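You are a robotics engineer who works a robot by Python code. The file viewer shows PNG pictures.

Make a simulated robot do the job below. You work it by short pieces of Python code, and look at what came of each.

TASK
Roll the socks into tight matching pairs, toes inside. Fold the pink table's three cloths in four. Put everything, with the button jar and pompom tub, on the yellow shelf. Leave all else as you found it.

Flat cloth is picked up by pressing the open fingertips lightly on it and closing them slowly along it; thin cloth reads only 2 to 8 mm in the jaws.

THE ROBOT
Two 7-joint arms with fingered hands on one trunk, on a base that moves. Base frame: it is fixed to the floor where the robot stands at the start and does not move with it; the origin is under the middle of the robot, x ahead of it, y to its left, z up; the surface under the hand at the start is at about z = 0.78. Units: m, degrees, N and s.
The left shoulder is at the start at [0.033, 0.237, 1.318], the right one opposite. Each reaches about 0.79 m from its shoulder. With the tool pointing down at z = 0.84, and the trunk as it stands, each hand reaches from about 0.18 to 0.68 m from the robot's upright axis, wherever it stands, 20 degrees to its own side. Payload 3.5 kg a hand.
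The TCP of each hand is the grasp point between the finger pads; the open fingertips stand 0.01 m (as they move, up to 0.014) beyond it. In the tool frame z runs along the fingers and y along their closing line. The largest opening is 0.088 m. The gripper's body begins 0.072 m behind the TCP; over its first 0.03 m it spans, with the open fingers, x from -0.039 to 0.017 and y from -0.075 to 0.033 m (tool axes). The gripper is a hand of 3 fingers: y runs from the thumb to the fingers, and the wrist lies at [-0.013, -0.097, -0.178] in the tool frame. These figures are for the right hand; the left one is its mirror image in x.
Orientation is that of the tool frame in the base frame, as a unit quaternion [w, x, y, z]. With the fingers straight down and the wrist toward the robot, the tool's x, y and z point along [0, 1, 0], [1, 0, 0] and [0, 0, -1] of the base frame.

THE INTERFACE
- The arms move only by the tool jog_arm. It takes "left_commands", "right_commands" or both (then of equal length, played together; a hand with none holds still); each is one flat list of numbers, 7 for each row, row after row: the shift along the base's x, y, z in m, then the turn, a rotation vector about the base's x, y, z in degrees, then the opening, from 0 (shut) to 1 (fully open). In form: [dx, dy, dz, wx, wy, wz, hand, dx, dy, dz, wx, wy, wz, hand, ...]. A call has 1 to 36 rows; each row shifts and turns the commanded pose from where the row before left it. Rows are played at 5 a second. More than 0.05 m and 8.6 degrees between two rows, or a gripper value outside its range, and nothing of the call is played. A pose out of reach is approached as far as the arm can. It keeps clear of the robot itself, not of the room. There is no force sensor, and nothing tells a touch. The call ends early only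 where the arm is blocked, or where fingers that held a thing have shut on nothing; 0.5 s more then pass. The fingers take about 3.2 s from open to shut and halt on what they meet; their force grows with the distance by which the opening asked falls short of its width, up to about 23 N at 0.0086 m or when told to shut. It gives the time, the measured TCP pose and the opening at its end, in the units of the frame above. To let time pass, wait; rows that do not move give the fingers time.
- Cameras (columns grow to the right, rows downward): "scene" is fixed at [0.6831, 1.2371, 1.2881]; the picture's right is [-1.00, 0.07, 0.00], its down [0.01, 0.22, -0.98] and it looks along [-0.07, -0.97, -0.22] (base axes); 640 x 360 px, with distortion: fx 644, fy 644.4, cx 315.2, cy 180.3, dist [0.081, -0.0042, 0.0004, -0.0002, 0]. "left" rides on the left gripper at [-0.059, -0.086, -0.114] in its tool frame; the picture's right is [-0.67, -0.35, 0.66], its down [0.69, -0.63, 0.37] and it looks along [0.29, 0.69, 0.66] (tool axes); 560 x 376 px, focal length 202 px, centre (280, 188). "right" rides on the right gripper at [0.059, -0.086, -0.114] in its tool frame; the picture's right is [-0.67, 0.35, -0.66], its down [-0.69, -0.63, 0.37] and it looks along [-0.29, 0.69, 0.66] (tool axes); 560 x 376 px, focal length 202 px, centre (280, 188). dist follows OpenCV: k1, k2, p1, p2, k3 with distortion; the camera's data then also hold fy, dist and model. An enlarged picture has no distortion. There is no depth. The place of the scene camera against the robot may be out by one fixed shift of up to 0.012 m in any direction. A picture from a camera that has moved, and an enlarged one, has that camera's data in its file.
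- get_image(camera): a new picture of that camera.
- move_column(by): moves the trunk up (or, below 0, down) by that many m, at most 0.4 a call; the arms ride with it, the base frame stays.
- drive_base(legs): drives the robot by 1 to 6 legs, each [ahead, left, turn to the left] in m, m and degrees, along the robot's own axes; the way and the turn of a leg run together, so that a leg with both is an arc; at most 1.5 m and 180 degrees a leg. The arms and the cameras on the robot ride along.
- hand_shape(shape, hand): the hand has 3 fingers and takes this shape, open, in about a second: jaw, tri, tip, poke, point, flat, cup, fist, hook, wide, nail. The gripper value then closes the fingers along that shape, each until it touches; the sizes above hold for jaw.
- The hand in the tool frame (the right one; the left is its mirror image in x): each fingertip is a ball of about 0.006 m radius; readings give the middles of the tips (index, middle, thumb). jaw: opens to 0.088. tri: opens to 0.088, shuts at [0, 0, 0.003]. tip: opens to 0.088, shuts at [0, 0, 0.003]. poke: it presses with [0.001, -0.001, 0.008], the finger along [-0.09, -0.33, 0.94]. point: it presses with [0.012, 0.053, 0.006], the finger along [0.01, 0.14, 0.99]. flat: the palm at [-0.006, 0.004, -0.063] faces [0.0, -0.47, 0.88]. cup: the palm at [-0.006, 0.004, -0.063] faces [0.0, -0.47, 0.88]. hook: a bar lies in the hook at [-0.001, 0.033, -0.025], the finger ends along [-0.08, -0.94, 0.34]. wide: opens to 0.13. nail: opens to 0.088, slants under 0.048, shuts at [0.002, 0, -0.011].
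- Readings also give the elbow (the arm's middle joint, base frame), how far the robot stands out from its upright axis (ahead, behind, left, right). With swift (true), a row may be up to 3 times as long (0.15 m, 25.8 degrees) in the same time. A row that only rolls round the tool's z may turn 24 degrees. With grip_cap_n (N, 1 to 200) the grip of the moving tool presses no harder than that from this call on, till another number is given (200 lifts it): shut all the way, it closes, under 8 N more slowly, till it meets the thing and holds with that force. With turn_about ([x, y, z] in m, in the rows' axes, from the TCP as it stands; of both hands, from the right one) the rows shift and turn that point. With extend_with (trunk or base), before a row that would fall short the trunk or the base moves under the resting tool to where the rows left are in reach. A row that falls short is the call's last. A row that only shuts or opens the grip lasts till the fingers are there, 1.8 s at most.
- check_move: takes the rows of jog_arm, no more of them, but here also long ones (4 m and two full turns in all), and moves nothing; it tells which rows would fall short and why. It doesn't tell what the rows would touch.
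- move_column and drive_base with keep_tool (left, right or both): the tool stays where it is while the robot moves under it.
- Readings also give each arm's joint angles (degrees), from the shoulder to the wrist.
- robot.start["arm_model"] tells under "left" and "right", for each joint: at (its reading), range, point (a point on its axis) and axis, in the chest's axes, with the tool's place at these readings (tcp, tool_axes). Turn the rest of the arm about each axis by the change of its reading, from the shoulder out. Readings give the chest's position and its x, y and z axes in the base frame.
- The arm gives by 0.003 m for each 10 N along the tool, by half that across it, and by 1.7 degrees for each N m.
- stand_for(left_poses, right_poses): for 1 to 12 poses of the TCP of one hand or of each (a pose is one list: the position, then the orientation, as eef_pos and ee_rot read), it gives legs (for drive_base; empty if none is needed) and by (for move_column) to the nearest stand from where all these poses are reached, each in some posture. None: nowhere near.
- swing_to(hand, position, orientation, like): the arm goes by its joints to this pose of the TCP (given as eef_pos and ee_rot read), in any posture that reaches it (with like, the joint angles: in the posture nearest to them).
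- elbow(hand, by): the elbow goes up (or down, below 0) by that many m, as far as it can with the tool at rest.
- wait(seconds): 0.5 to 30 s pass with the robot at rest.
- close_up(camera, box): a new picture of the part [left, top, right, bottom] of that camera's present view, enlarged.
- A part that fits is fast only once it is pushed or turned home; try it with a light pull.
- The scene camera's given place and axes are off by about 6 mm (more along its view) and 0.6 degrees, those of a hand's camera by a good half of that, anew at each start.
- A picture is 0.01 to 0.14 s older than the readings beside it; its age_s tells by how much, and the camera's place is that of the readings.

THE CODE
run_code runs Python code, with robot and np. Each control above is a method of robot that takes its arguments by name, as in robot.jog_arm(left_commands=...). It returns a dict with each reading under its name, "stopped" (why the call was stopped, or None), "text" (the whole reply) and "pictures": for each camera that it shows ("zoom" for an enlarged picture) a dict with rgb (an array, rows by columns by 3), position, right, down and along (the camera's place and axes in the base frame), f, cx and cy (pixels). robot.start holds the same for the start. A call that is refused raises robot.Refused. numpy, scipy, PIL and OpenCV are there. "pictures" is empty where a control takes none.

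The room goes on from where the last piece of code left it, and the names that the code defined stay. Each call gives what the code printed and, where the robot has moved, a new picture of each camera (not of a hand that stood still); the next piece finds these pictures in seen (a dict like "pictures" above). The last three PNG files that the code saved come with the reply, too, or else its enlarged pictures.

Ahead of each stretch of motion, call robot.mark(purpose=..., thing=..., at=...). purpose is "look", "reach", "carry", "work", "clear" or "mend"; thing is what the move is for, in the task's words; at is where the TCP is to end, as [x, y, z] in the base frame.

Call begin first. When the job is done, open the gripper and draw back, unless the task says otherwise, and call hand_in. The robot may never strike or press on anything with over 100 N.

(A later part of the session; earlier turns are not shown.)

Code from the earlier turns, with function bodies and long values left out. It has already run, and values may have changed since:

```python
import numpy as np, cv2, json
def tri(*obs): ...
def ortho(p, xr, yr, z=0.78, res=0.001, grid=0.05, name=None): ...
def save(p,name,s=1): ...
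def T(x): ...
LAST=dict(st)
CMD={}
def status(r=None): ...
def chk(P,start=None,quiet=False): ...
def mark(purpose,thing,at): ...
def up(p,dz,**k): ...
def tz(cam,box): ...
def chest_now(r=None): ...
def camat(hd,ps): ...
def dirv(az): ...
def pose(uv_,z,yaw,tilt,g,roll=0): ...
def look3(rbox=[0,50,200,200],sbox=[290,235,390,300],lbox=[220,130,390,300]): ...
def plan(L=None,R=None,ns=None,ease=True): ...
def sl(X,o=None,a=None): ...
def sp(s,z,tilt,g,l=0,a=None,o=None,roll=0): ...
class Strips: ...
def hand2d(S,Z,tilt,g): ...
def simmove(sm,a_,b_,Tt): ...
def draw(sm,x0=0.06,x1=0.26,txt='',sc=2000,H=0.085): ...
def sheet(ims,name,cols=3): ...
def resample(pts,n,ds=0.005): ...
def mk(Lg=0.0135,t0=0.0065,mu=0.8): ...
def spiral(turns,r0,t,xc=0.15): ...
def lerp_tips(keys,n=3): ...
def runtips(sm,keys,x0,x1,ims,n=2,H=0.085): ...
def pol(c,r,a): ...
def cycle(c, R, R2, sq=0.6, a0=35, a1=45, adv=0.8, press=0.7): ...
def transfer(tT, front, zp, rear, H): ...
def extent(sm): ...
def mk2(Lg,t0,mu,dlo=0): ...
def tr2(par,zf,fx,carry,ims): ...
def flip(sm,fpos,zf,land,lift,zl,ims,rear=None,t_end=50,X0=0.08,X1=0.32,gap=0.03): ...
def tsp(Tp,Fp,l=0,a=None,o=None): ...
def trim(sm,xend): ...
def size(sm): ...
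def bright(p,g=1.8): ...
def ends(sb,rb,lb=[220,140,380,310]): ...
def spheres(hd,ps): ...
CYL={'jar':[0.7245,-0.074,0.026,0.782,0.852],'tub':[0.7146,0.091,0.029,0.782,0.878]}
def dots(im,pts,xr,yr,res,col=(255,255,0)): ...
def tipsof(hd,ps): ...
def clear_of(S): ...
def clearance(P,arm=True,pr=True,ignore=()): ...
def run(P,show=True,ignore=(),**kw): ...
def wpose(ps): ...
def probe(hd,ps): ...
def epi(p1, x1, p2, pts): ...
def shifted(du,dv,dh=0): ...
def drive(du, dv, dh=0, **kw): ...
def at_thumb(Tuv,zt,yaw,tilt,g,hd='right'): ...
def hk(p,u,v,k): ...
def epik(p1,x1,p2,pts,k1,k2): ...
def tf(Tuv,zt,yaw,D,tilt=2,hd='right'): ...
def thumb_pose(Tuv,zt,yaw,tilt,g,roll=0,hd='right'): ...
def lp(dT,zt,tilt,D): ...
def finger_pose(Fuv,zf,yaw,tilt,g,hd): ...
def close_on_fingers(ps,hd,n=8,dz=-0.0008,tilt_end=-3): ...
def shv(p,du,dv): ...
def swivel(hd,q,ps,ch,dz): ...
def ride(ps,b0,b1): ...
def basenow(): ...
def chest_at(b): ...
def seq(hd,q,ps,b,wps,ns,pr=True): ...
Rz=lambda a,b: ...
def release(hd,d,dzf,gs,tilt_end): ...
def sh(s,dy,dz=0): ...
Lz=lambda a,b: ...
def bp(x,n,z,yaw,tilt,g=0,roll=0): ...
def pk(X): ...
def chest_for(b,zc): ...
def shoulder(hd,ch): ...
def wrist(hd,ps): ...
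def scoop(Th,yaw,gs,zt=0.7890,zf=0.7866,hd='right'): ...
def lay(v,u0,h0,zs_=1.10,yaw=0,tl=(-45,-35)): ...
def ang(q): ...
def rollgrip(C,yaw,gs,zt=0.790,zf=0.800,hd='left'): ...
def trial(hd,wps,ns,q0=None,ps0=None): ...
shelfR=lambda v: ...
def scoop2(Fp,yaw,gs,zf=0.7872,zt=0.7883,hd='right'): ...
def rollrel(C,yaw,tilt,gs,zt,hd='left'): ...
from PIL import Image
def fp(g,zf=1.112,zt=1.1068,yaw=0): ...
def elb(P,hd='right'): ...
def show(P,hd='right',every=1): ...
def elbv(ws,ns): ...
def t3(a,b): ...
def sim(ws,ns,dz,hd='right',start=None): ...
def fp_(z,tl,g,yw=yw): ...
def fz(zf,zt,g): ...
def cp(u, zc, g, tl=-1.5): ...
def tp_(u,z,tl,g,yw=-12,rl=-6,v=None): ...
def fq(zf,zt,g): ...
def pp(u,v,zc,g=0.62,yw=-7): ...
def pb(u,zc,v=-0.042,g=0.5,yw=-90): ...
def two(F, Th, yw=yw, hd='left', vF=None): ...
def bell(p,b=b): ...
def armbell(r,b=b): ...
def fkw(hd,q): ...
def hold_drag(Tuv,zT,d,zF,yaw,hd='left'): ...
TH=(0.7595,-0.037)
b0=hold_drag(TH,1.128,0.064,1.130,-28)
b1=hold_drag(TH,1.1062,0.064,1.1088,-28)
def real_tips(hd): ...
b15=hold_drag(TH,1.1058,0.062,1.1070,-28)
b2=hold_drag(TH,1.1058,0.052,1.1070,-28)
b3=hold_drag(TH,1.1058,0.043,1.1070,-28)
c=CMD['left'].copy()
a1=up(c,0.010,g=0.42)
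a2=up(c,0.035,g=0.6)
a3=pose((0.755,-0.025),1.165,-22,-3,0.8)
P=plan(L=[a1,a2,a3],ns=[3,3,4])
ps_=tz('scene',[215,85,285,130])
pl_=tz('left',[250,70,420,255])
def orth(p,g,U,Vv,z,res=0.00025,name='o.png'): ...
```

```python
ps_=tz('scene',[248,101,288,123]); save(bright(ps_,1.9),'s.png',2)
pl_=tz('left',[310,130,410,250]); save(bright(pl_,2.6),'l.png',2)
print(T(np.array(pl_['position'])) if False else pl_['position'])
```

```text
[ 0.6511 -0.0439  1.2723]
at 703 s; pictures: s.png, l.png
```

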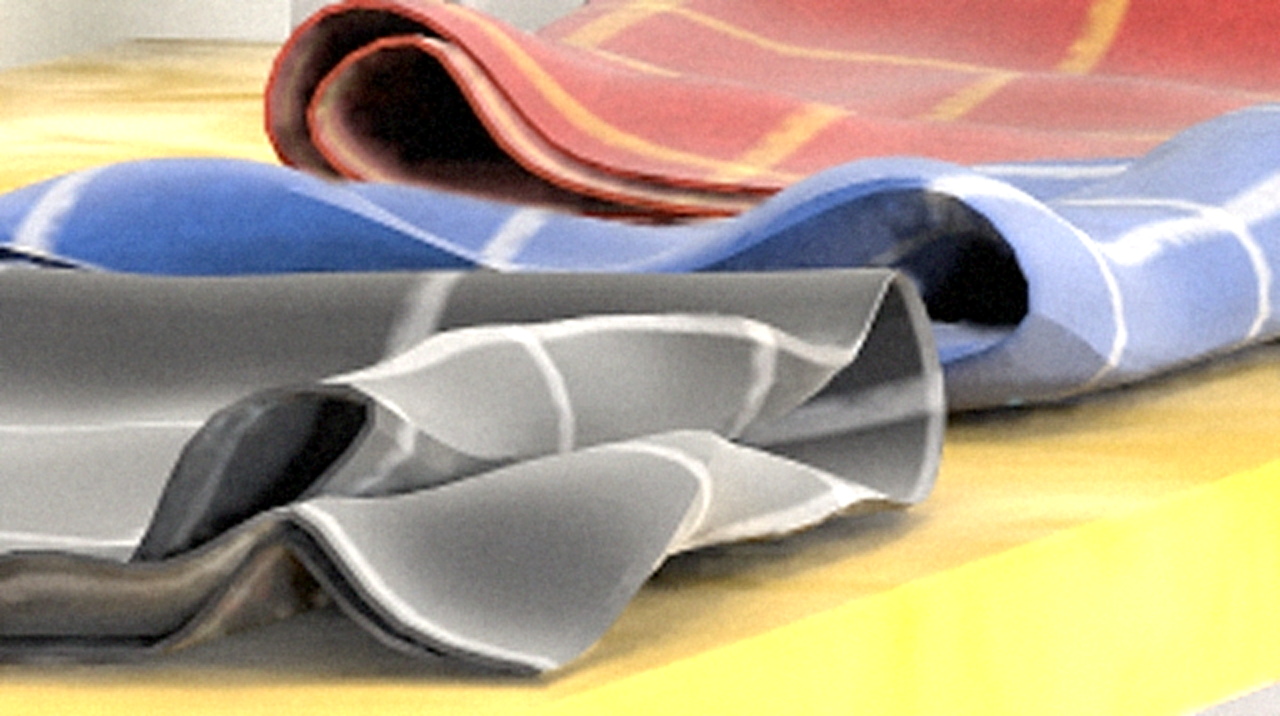

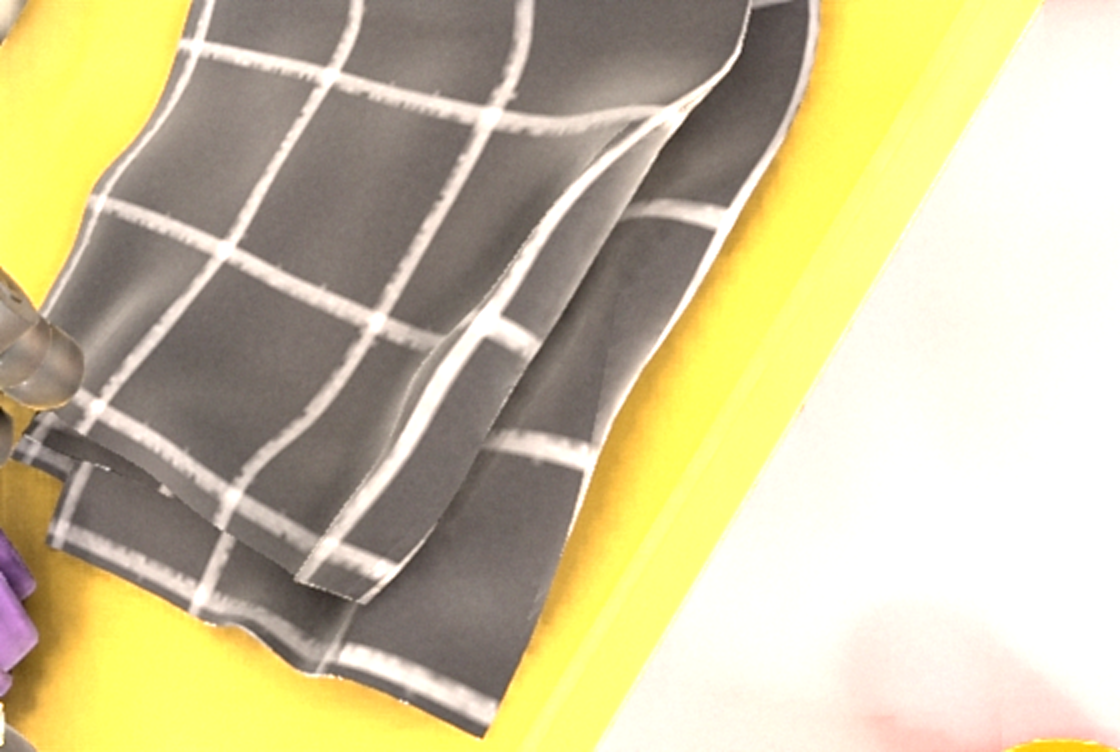

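```python
for n,a,b in (('loop top v1',(530,335),(487,322)),('loop front v1',(567,450),(535,350)),('loop top v2',(765,330),(668,115)),('bottom wave',(640,447),(500,440)),('bottom wave edge',(703,490),(590,462)),('bot corner',(550,672),(485,735)),('ruck',(290,512),(325,672)),('loop left top',(330,385),(300,580)),('loop left front',(368,405),(362,602))):
    print(n,tri(hk(ps_,*a,2),hk(pl_,*b,2)))
```

```text
loop top v1 (array([ 0.7615, -0.0813,  1.1211]), [0.0004, 0.0004])
loop front v1 (array([ 0.7587, -0.0819,  1.1122]), [0.0002, 0.0002])
loop top v2 (array([ 0.7558, -0.1188,  1.1175]), [0.0, 0.0])
bottom wave (array([ 0.7503, -0.0678,  1.1158]), [0.0032, 0.0032])
bottom wave edge (array([ 0.7433, -0.0702,  1.1109]), [0.0001, 0.0001])
bot corner (array([ 0.7412, -0.0306,  1.102 ]), [0.0004, 0.0004])
ruck (array([ 0.76  , -0.0263,  1.114 ]), [0.0007, 0.0007])
loop left top (array([ 0.7624, -0.0366,  1.1234]), [0.0027, 0.0027])
loop left front (array([ 0.7573, -0.0377,  1.1202]), [0.0002, 0.0002])
at 703 s; pictures: none, as the robot has not moved
```

```python
TH=(0.7525,-0.055); YW=-10
c0=hold_drag(TH,1.140,0.050,1.137,YW); c1=hold_drag(TH,1.1172,0.046,1.1135,YW); c2=hold_drag(TH,1.1172,0.030,1.1145,YW); c3=hold_drag(TH,1.1172,0.0135,1.1172,YW); c3[6]=0; c3[4]=c2[4]
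c3=thumb_pose(TH,1.1172,YW,5,0,0,'left')
for b in (c0,c1,c2,c3): print(np.round(b,4),tipsof('left',b).round(4).tolist())
P=plan(L=[c0,c1],ns=[5,4]); clearance(P); chk(P)
mark('mend','black cloth',c3)
try: run(P,ignore=('shelf(f)',))
except Exception as e: print('EXC',e); status()
print(real_tips('left').round(4))
ps_=tz('scene',[240,95,288,123]); save(bright(ps_,1.9),'s.png',2)
pl_=tz('left',[230,110,390,280]); save(bright(pl_,2.3),'l.png',2)
```

```text
[  0.7769  -0.0593   1.1408 -10.       2.8624   0.       0.4253] [[0.7998, -0.0705, 1.1365], [0.803, -0.0527, 1.1365], [0.7525, -0.055, 1.14]]
[  0.7749  -0.059    1.1176 -10.       3.9794   0.       0.3793] [[0.7958, -0.0697, 1.1131], [0.7989, -0.052, 1.1131], [0.7525, -0.055, 1.1172]]
[  0.767   -0.0576   1.1181 -10.       4.1942   0.       0.1954] [[0.7799, -0.0669, 1.1141], [0.783, -0.0492, 1.1141], [0.7525, -0.055, 1.1172]]
[  0.7586  -0.0561   1.1187 -10.       5.       0.       0.    ] [[0.763, -0.064, 1.1152], [0.7661, -0.0462, 1.1152], [0.7525, -0.055, 1.1172]]
left clear {'purple': (0.04, 0), 'shelf(f)': (0.007, 8)} elbow end [0.52 0.17 1.2 ] q [  88.   14.  -41.   60.   77. -108.   75.] ikerr 0.0
left 9 rows, max step 0.0126 3.7
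every row is in reach
t 705.4 base [ 0.1632 -0.0294] 0.0 chest [ 0.1631 -0.0259  1.2073] trunk [-0.284, 0.171]
  left [ 0.7724 -0.0591  1.1185] [-10.2   3.9  -0.1] err mm [-2.5 -0.2  0.9] gap 0.0335 elbow [0.52  0.177 1.198] q [87.6, 14.7, -40.4, 62.6, 78.4, -109.5, 76.9]
  right [ 0.8016 -0.3975  1.1798] [-6.  -6.   0.1] err mm [-2.2  0.1  1.2] gap 0.0359 elbow [ 0.48  -0.394  1.144] q [66.2, 38.3, 7.3, 75.0, 66.4, -121.1, 47.6]
[[ 0.7926 -0.0681  1.1138]
 [ 0.7963 -0.0536  1.1143]
 [ 0.7496 -0.055   1.1184]]
at 705 s; pictures: scene, left, s.png, l.png
```

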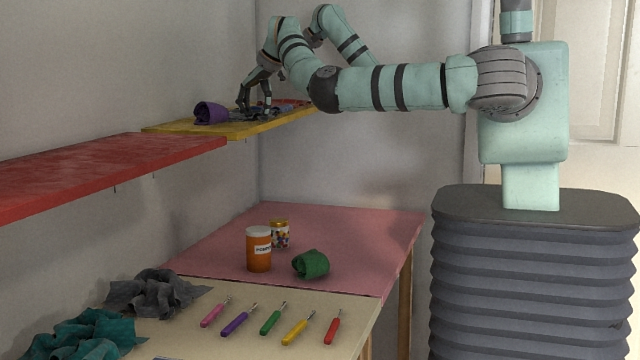

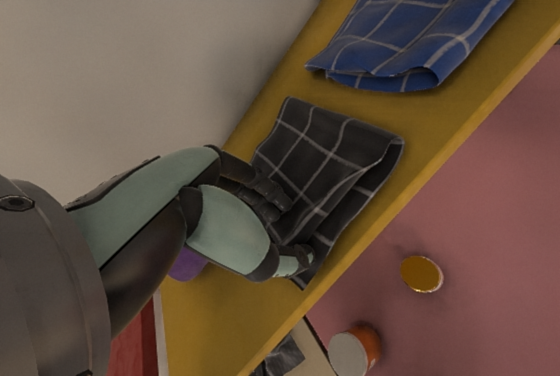

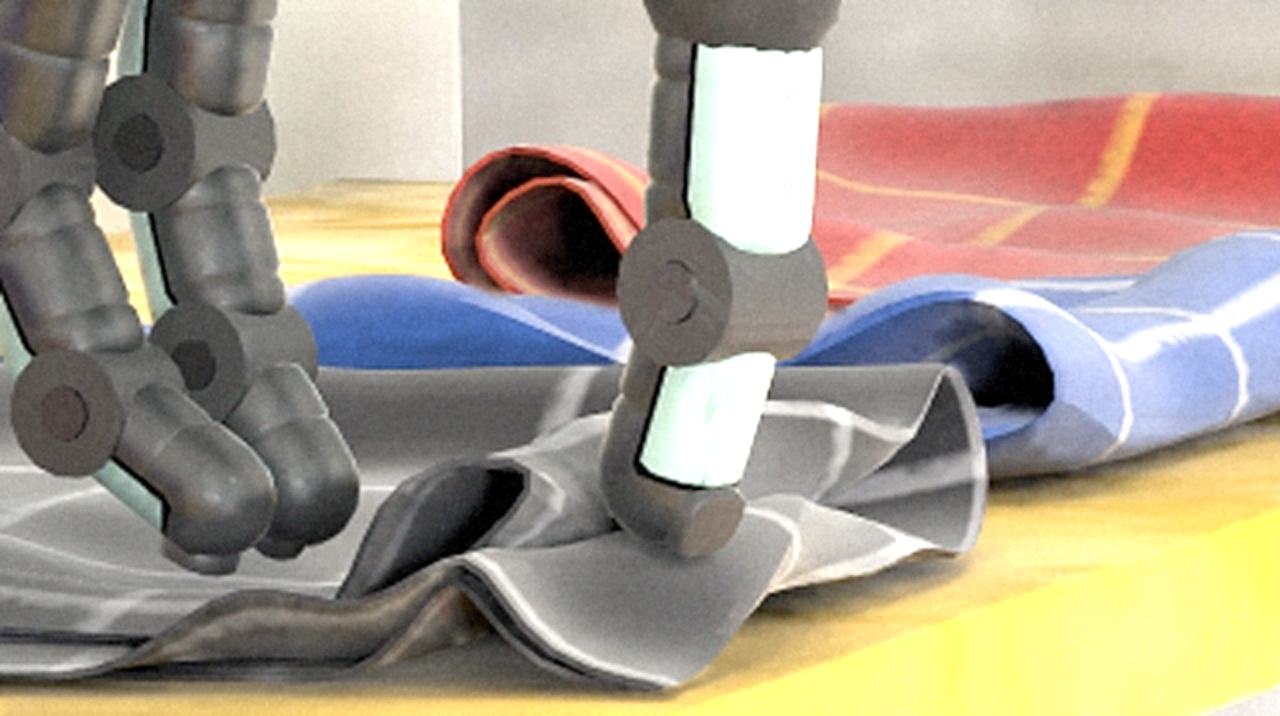

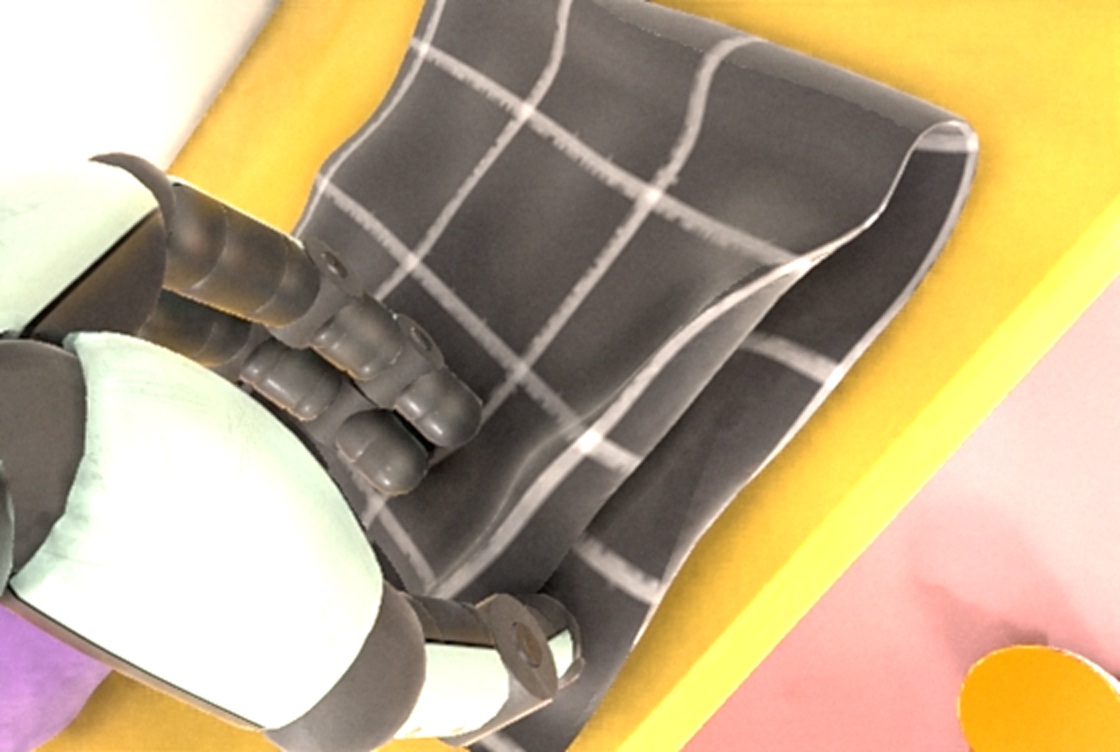

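```python
c2=hold_drag(TH,1.1172,0.030,1.1155,YW); c3=thumb_pose((0.7535,-0.055),1.1175,YW,0,0,0,'left')
P=plan(L=[c2,c3,c3],ns=[4,4,2])
try: run(P,ignore=('shelf(f)',),grip_cap_n=6)
except Exception as e: print('EXC',e); status()
print(real_tips('left').round(4))
ps_=tz('scene',[240,95,288,123]); save(bright(ps_,1.9),'s.png',2)
pl_=tz('left',[230,110,390,280]); save(bright(pl_,2.3),'l.png',2)
```

```text
t 707.9 base [ 0.1632 -0.0294] 0.0 chest [ 0.163  -0.0259  1.2073] trunk [-0.284, 0.171]
  left [ 0.7569 -0.0563  1.1204] [-10.1  -0.1  -0.2] err mm [-2.5 -0.2  0.9] gap 0.0 elbow [0.519 0.197 1.184] q [84.3, 17.6, -41.2, 73.5, 77.1, -111.7, 82.8]
  right [ 0.8016 -0.3975  1.1798] [-6.  -6.   0.1] err mm [-2.2  0.1  1.2] gap 0.0359 elbow [ 0.48  -0.394  1.144] q [66.2, 38.3, 7.3, 74.9, 66.4, -121.1, 47.5]
[[ 0.757  -0.0633  1.1168]
 [ 0.759  -0.0474  1.1161]
 [ 0.7521 -0.0551  1.1168]]
at 708 s; pictures: scene, left, s.png, l.png
```

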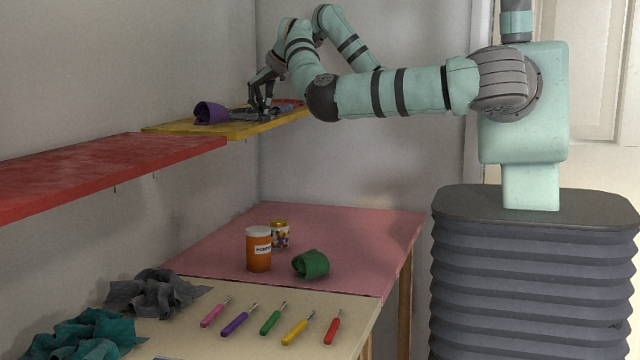

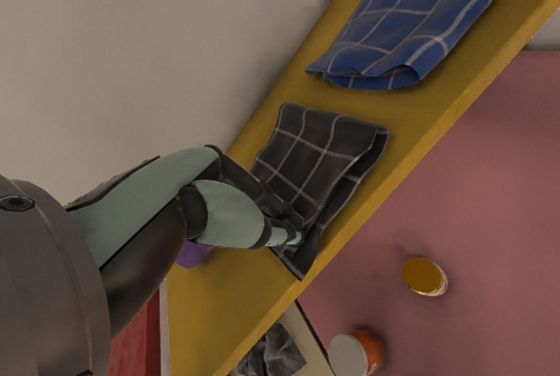

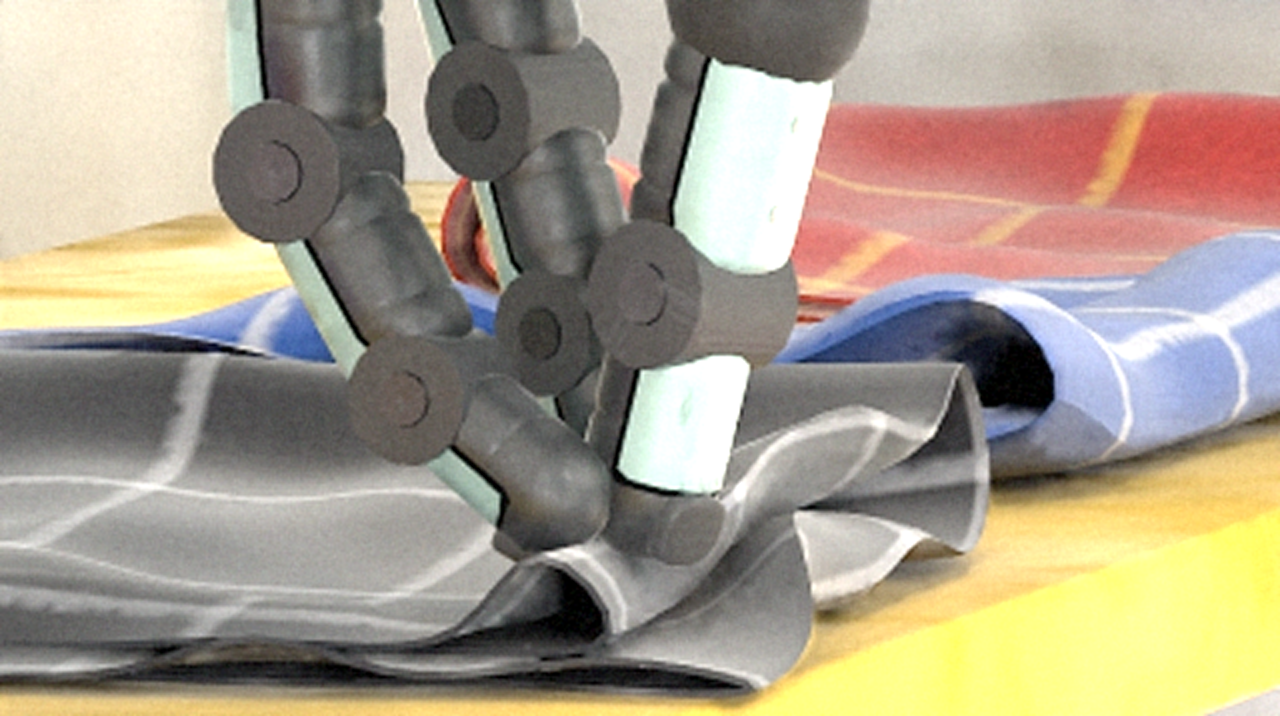

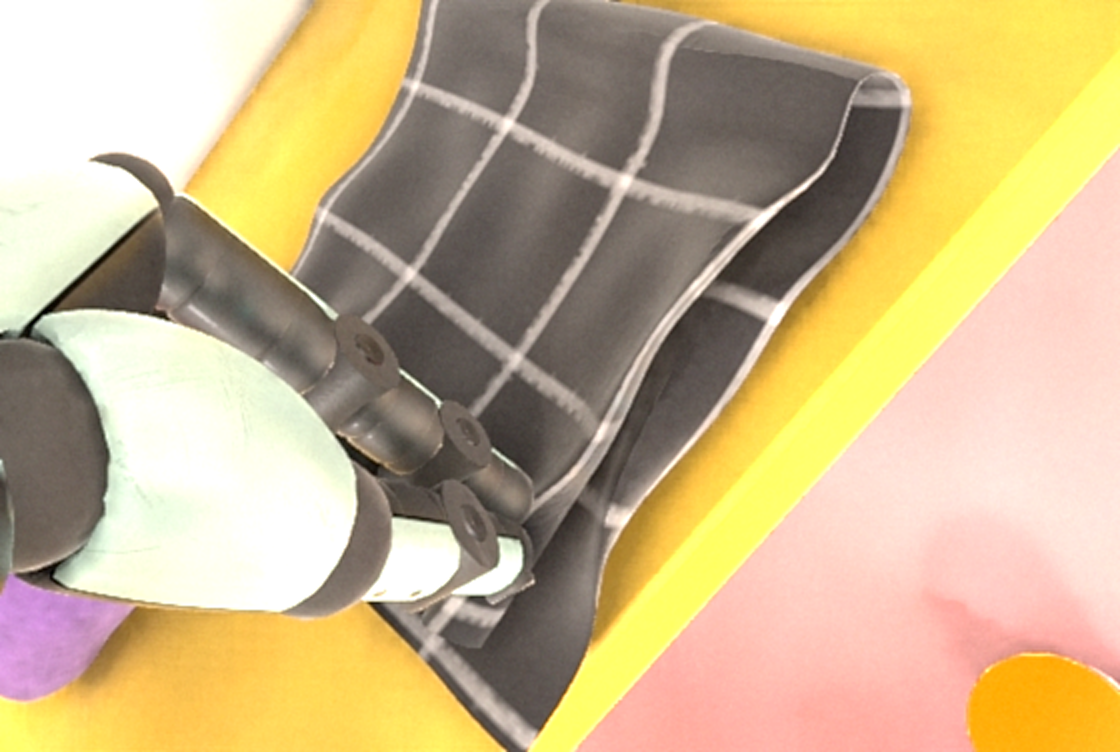

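```python
pl_=tz('left',[220,90,410,300]); 
orth(pl_,2.1,(0.70,0.93),(-0.20,0.03),1.106)
ps_=tz('scene',[215,85,285,130]); save(bright(ps_,1.7),'s.png',2)
```

```text
at 708 s; pictures: o.png, s.png
```

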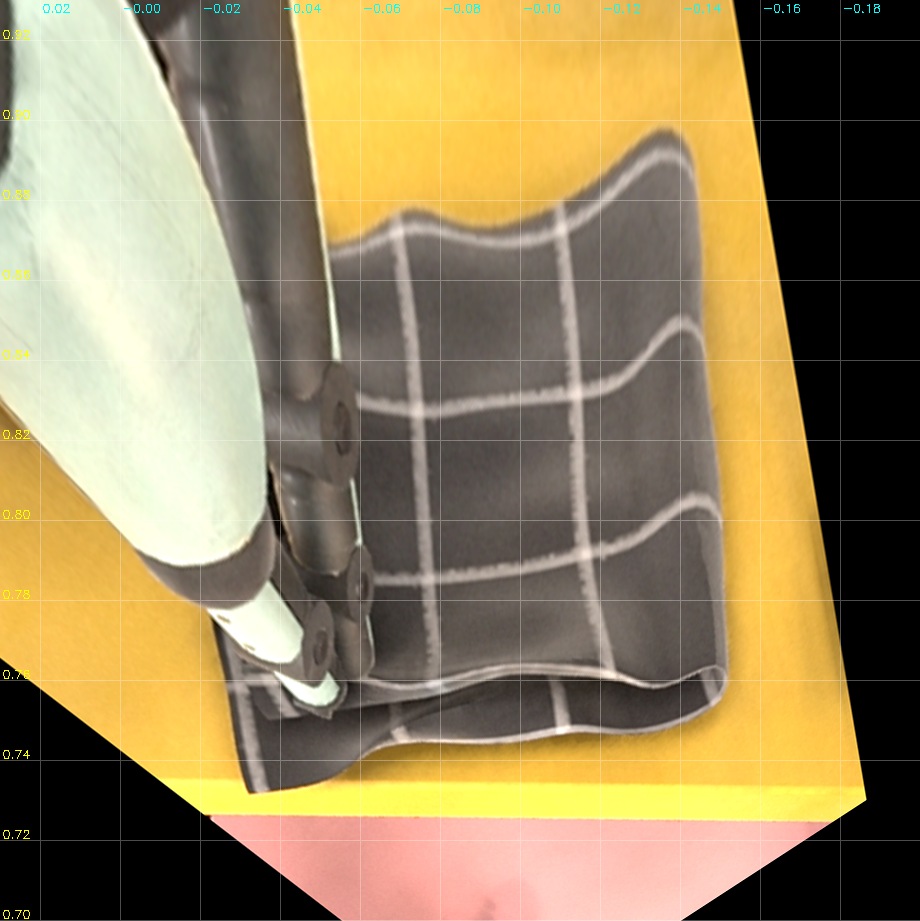

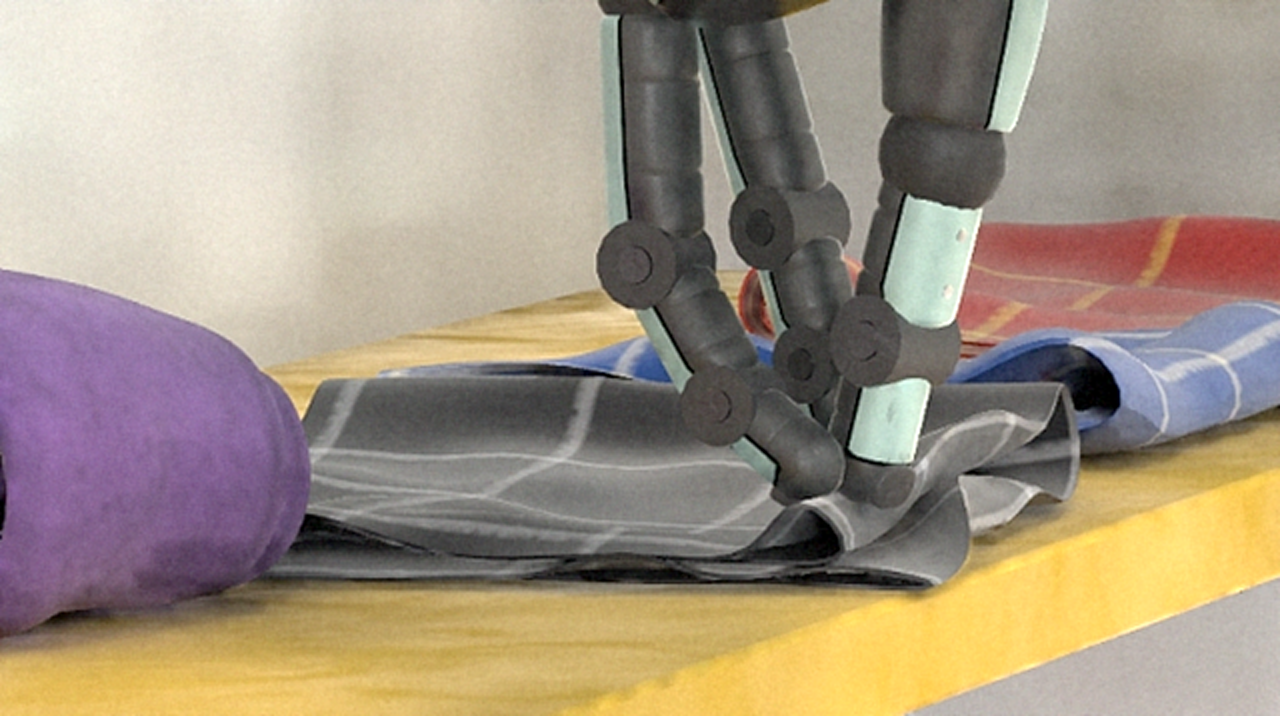

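```python
d1=finger_pose((0.7595,-0.0555),1.1145,YW,8,0.12,'left'); d2=finger_pose((0.748,-0.052),1.1135,YW,9,0.25,'left')
d3=up(d2,0.02); d4=pose((0.745,-0.005),1.165,-12,-2,0.5)
for b in (d1,d2): print(np.round(b,4),tipsof('left',b).round(4).tolist())
P=plan(L=[d1,d2,d3,d4],ns=[3,4,3,5]); clearance(P); chk(P)
try: run(P,ignore=('shelf(f)',))
except Exception as e: print('EXC',e); status()
pl_=tz('left',[250,70,420,255]); save(bright(pl_,2.1),'l.png',2)
orth(pl_,2.1,(0.70,0.93),(-0.20,0.03),1.106)
ps_=tz('scene',[215,85,285,130]); save(bright(ps_,1.7),'s.png',2)
```

```text
[  0.7486  -0.0556   1.119  -10.       8.       0.       0.12  ] [[0.7579, -0.0644, 1.1145], [0.7611, -0.0466, 1.1145], [0.7373, -0.0536, 1.1186]]
[  0.7316  -0.0511   1.1191 -10.       9.       0.       0.25  ] [[0.7464, -0.0609, 1.1135], [0.7496, -0.0431, 1.1135], [0.7147, -0.0482, 1.1198]]
left clear {'purple': (0.044, 14), 'shelf(f)': (0.007, 6)} elbow end [0.52 0.24 1.19] q [  83.   25.  -36.   83.   84. -119.   83.] ikerr 0.0
left 15 rows, max step 0.0146 3.5
every row is in reach
t 711.3 base [ 0.1632 -0.0294] 0.0 chest [ 0.1629 -0.0254  1.2073] trunk [-0.284, 0.171]
  left [ 0.742  -0.0048  1.1666] [-12.2  -1.9  -0. ] err mm [-3.   0.2  1.6] gap 0.0408 elbow [0.519 0.244 1.194] q [83.3, 26.3, -36.7, 84.4, 85.8, -119.3, 84.2]
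  right [ 0.8015 -0.3972  1.1799] [-6.  -6.   0.1] err mm [-2.3  0.3  1.3] gap 0.0359 elbow [ 0.48  -0.394  1.144] q [66.2, 38.3, 7.3, 74.9, 66.4, -121.1, 47.5]
at 711 s; pictures: scene, left, l.png, o.png, s.png
```

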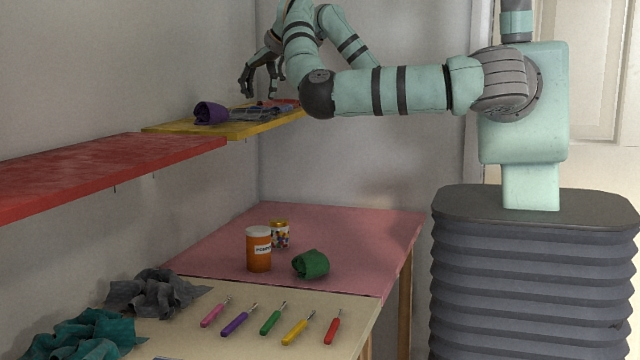

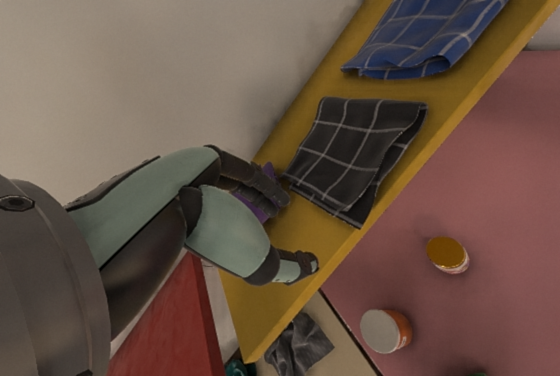

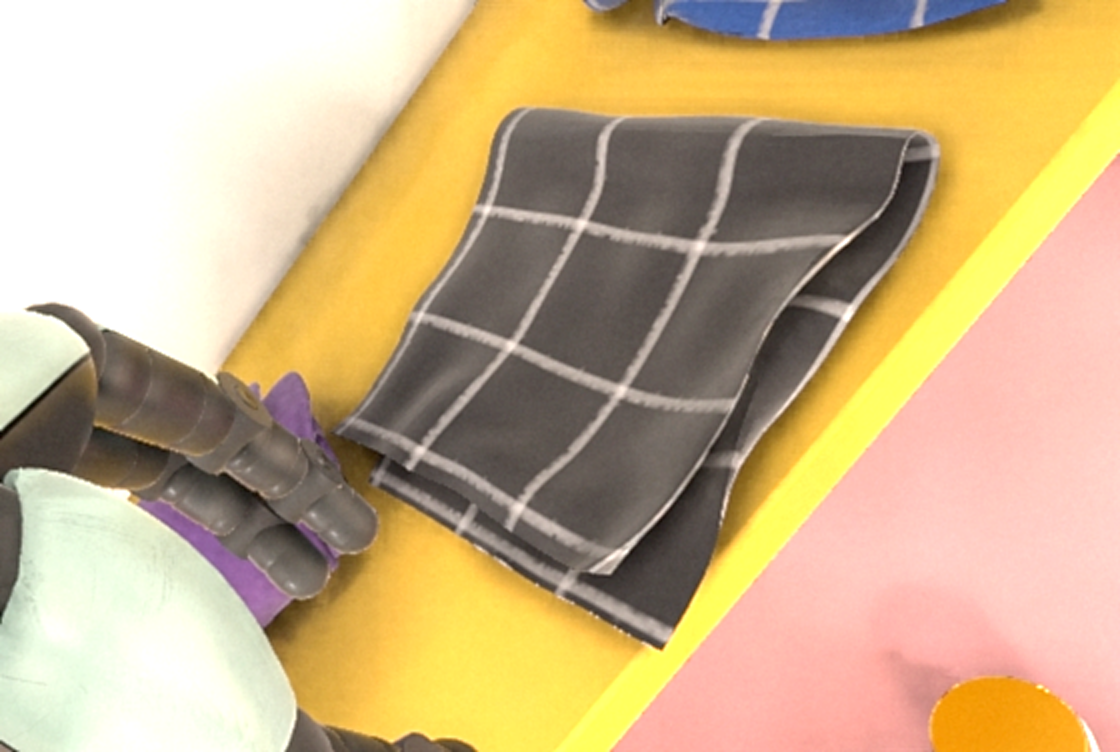

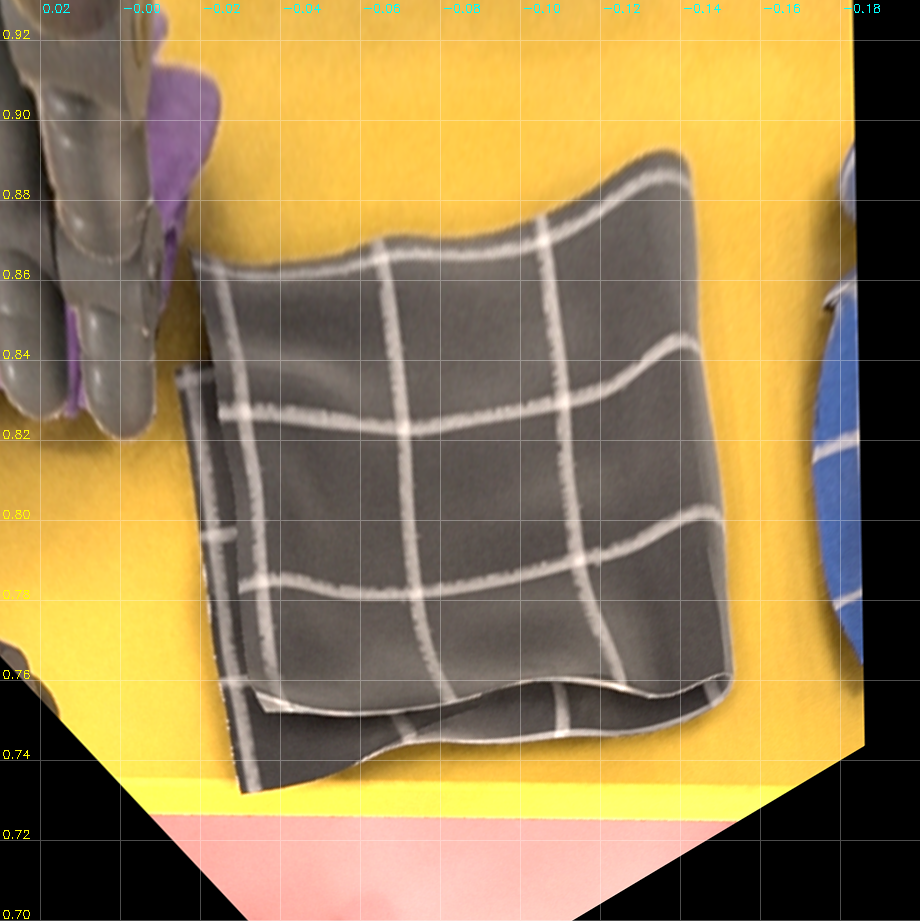

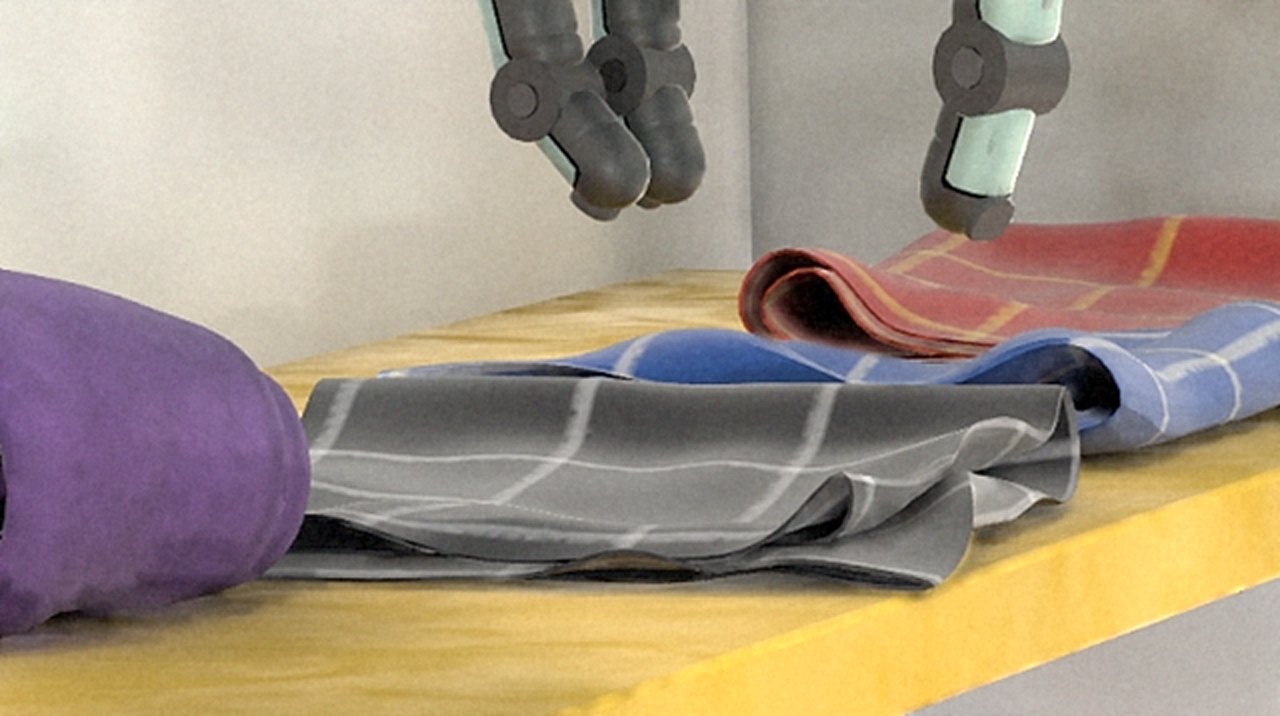

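```python
e0=finger_pose((0.797,-0.078),1.140,-6,-5,1.0,'left'); e1=finger_pose((0.798,-0.083),1.1055,-6,-6,1.0,'left'); e2=finger_pose((0.819,-0.094),1.1055,-12,-3,1.0,'left')
e3=up(e2,0.03); e4=pose((0.72,-0.01),1.170,-12,-8,1.0)
for b in (e0,e1,e2): print(np.round(b,4),tipsof('left',b).round(4).tolist())
P=plan(L=[e0,e1,e2],ns=[8,4,6]); clearance(P); chk(P)
mark('carry','black cloth',e2)
try: run(P,ignore=('shelf(f)',))
except Exception as e: print('EXC',e); status()
P=plan(L=[e3,e4],ns=[3,5]); clearance(P); chk(P)
mark('clear','black cloth',e4)
try: run(P,ignore=('shelf(f)',))
except Exception as e: print('EXC',e); status()
pl_=tz('left',[250,60,420,245]); save(bright(pl_,2.1),'l.png',2)
orth(pl_,2.1,(0.70,0.93),(-0.20,0.03),1.106)
ps_=tz('scene',[195,85,305,135]); save(bright(ps_,1.7),'s.png',2)
```

```text
[ 0.747  -0.0748  1.1386 -6.     -5.      0.      1.    ] [[0.7961, -0.087, 1.14], [0.7979, -0.069, 1.14], [0.6976, -0.0696, 1.1323]]
[ 0.748  -0.0798  1.1033 -6.     -6.      0.      1.    ] [[0.7971, -0.092, 1.1055], [0.7989, -0.074, 1.1055], [0.6988, -0.0746, 1.096]]
[  0.7696  -0.0855   1.1059 -12.      -3.       0.       1.    ] [[0.8171, -0.1028, 1.1055], [0.8209, -0.0852, 1.1055], [0.7209, -0.0752, 1.1013]]
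left clear {'purple': (0.043, 1), 'shelf': (0.035, 17), 'shelf(f)': (-0.001, 17)} elbow end [0.52 0.17 1.18] q [  85.   14.  -44.   67.   70. -102.   77.] ikerr 0.0
left 18 rows, max step 0.0121 1.6
every row is in reach
t 715.4 base [ 0.1632 -0.0294] 0.0 chest [ 0.1626 -0.0258  1.2073] trunk [-0.284, 0.171]
  left [ 0.7669 -0.0853  1.1076] [-12.2  -3.6  -0.1] err mm [-2.7  0.2  1.7] gap 0.0818 elbow [0.518 0.18  1.181] q [84.9, 14.5, -44.0, 69.7, 70.1, -102.9, 78.6]
  right [ 0.8014 -0.3973  1.1799] [-6.  -6.   0.1] err mm [-2.3  0.2  1.3] gap 0.0359 elbow [ 0.48  -0.394  1.144] q [66.2, 38.3, 7.3, 74.8, 66.4, -121.0, 47.5]
left clear {'shelf': (0.042, 0), 'shelf(f)': (0.007, 0)} elbow end [0.52 0.26 1.18] q [  81.   28.  -39.   95.   82. -119.   90.] ikerr 0.0
left 8 rows, max step 0.0263 1.4
every row is in reach
t 717.7 base [ 0.1631 -0.0294] 0.0 chest [ 0.1628 -0.0254  1.2073] trunk [-0.284, 0.171]
  left [ 0.7171 -0.0092  1.1712] [-12.3  -8.    0.1] err mm [-2.9  0.8  1.2] gap 0.0815 elbow [0.515 0.261 1.187] q [81.2, 29.2, -38.5, 96.2, 83.5, -119.6, 91.2]
  right [ 0.8016 -0.3972  1.1799] [-6.  -6.   0.1] err mm [-2.2  0.4  1.3] gap 0.0359 elbow [ 0.48  -0.394  1.144] q [66.2, 38.3, 7.3, 74.8, 66.4, -121.0, 47.5]
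at 719 s; pictures: scene, left, l.png, o.png, s.png
```

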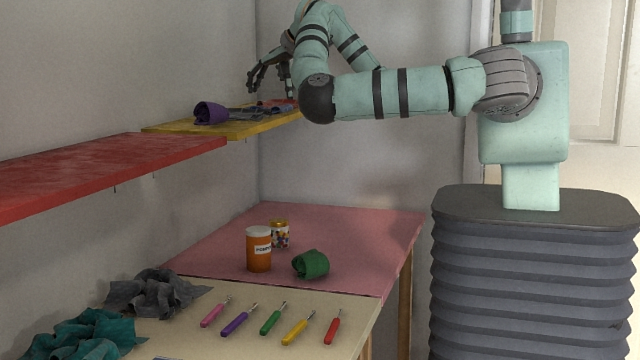

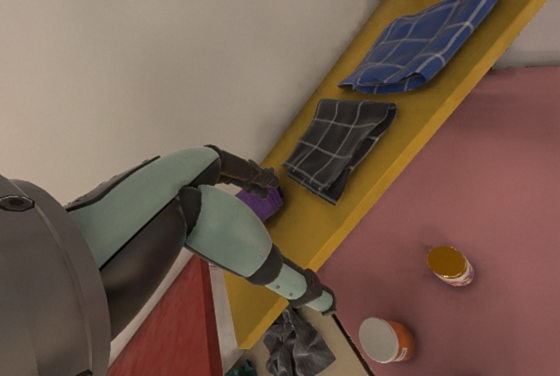

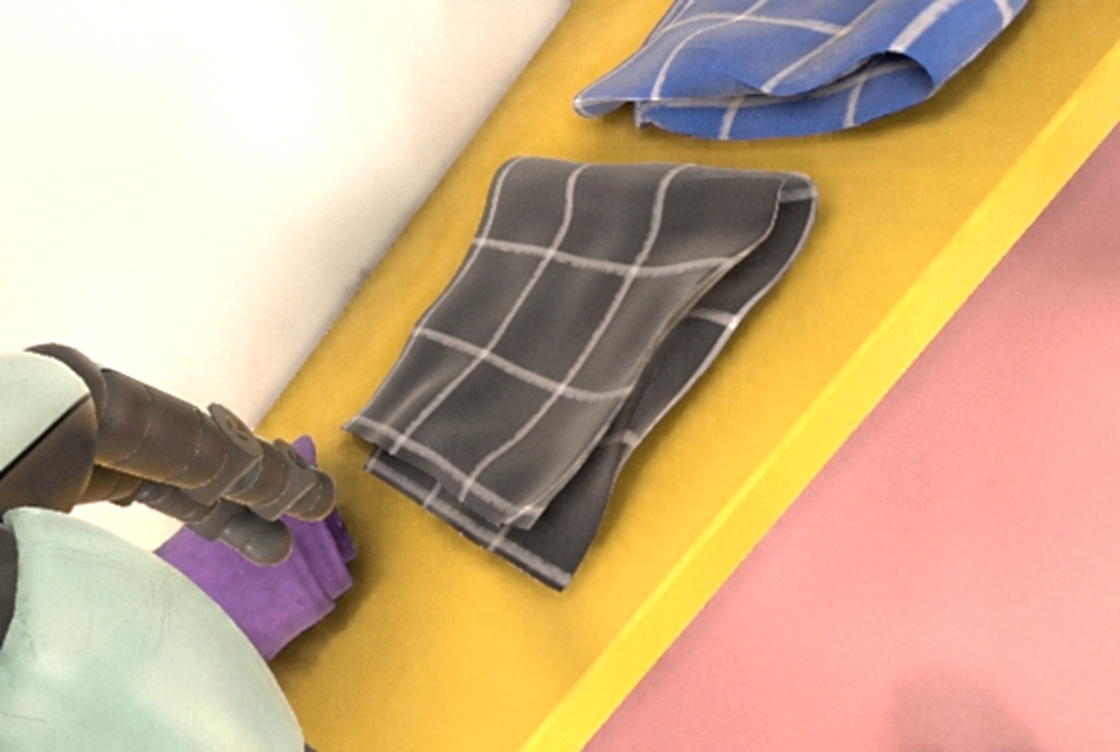

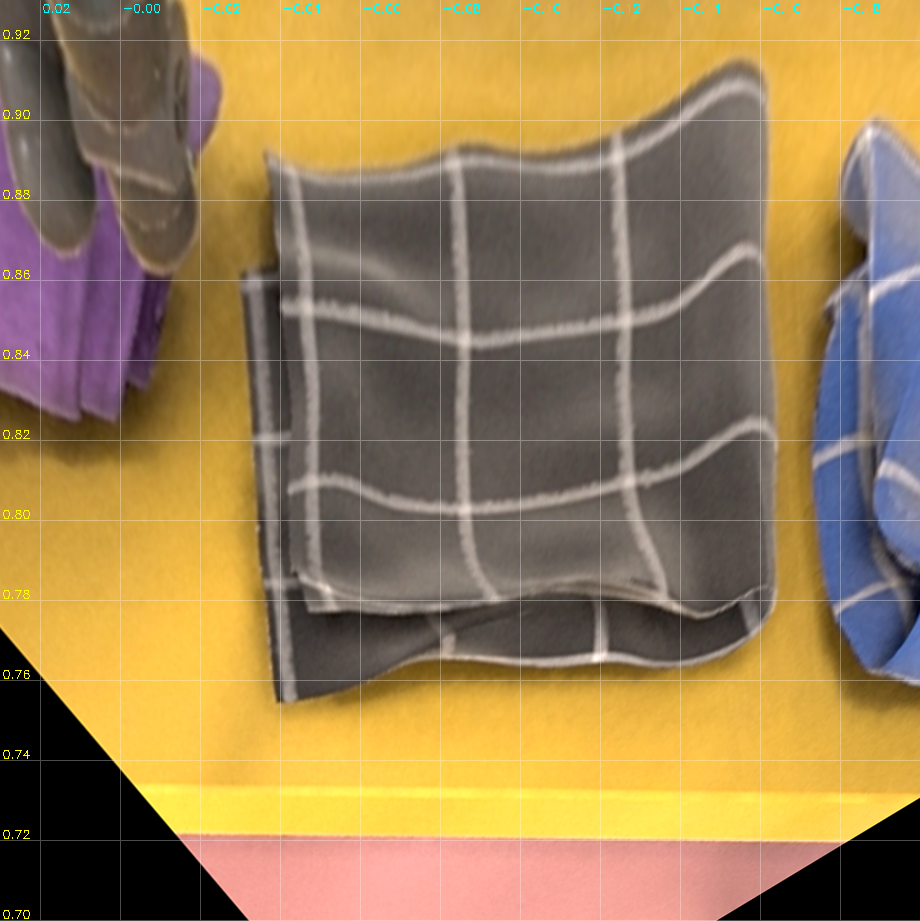

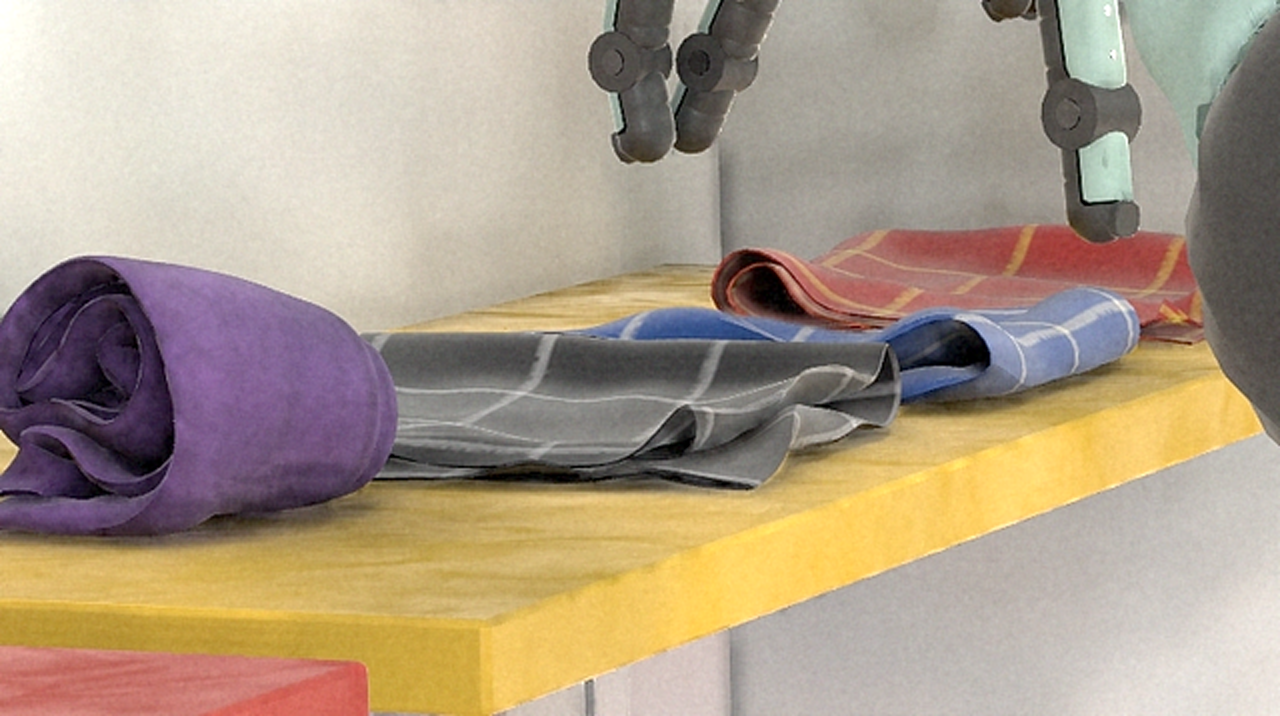

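```python
CYL['black']=[0.828,-0.098,0.08,1.1,1.122]
ps_=tz('scene',[280,240,344,286]); save(bright(ps_,1.9),'s.png',2)
Lw=[pose((0.665,0.02),1.160,-18,-18,1.0),pose((0.625,0.055),1.07,-25,-18,1.0),pose((0.595,0.083),0.96,-31,-10,1.0),pose((0.595,0.083),0.89,-31,-6,1.0)]
Rw=[pose((0.75,-0.365),1.185,-8,-16,0.6),pose((0.70,-0.34),1.180,-10,-24,0.8),pose((0.66,-0.32),1.16,-10,-30,1.0),pose((0.645,-0.315),1.14,-10,-32,1.0)]
ns=[4,4,4,4]
P=plan(L=Lw,R=Rw,ns=ns); clearance(P); chk(P)
ch=chest_now(); sim(Lw,ns,0.0,hd='left'); sim(Rw,ns,0.0,hd='right')
```

```text
left clear {'tub': (0.042, 15)} elbow end [0.35 0.39 1.01] q [ 31.  44. -43. 122.  50. -78.  57.] ikerr 0.0
right clear {'red': (0.044, 0)} elbow end [ 0.37 -0.4   0.99] q [  31.   31.    6.  139.   52. -122.   68.] ikerr 0.0
left 16 rows, max step 0.0325 3.7
right 16 rows, max step 0.0191 3.1
every row is in reach
   [0.665, 0.02, 1.16, -18.0, -18.0, 0.0, 1.0] err 0.0000 elb v 0.242 z 1.147 [70.0, 37.0, -36.0, 119.0, 77.0, -116.0, 92.0] sw 0.347
   [0.625, 0.055, 1.07, -25.0, -18.0, 0.0, 1.0] err 0.0000 elb v 0.296 z 1.073 [50.0, 43.0, -35.0, 132.0, 64.0, -101.0, 78.0] sw 0.294
   [0.595, 0.083, 0.96, -31.0, -10.0, 0.0, 1.0] err 0.0000 elb v 0.329 z 1.034 [35.0, 47.0, -38.0, 130.0, 57.0, -85.0, 62.0] sw 0.301
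   [0.595, 0.083, 0.89, -31.0, -6.0, 0.0, 1.0] err 0.0000 elb v 0.322 z 1.010 [31.0, 44.0, -43.0, 122.0, 50.0, -78.0, 57.0] sw 0.335
   [0.75, -0.365, 1.185, -8.0, -16.0, 0.0, 0.6] err 0.0000 elb v -0.399 z 1.088 [55.0, 36.0, 9.0, 101.0, 67.0, -127.0, 60.0] sw 0.418
   [0.7, -0.34, 1.18, -10.0, -24.0, 0.0, 0.8] err 0.0000 elb v -0.398 z 1.047 [46.0, 33.0, 9.0, 120.0, 65.0, -131.0, 68.0] sw 0.343
   [0.66, -0.32, 1.16, -10.0, -30.0, 0.0, 1.0] err 0.0000 elb v -0.399 z 1.010 [37.0, 31.0, 7.0, 134.0, 58.0, -128.0, 70.0] sw 0.283
   [0.645, -0.315, 1.14, -10.0, -32.0, 0.0, 1.0] err 0.0000 elb v -0.403 z 0.991 [31.0, 31.0, 6.0, 139.0, 52.0, -122.0, 68.0] sw 0.262
at 722 s; pictures: scene, s.png
```

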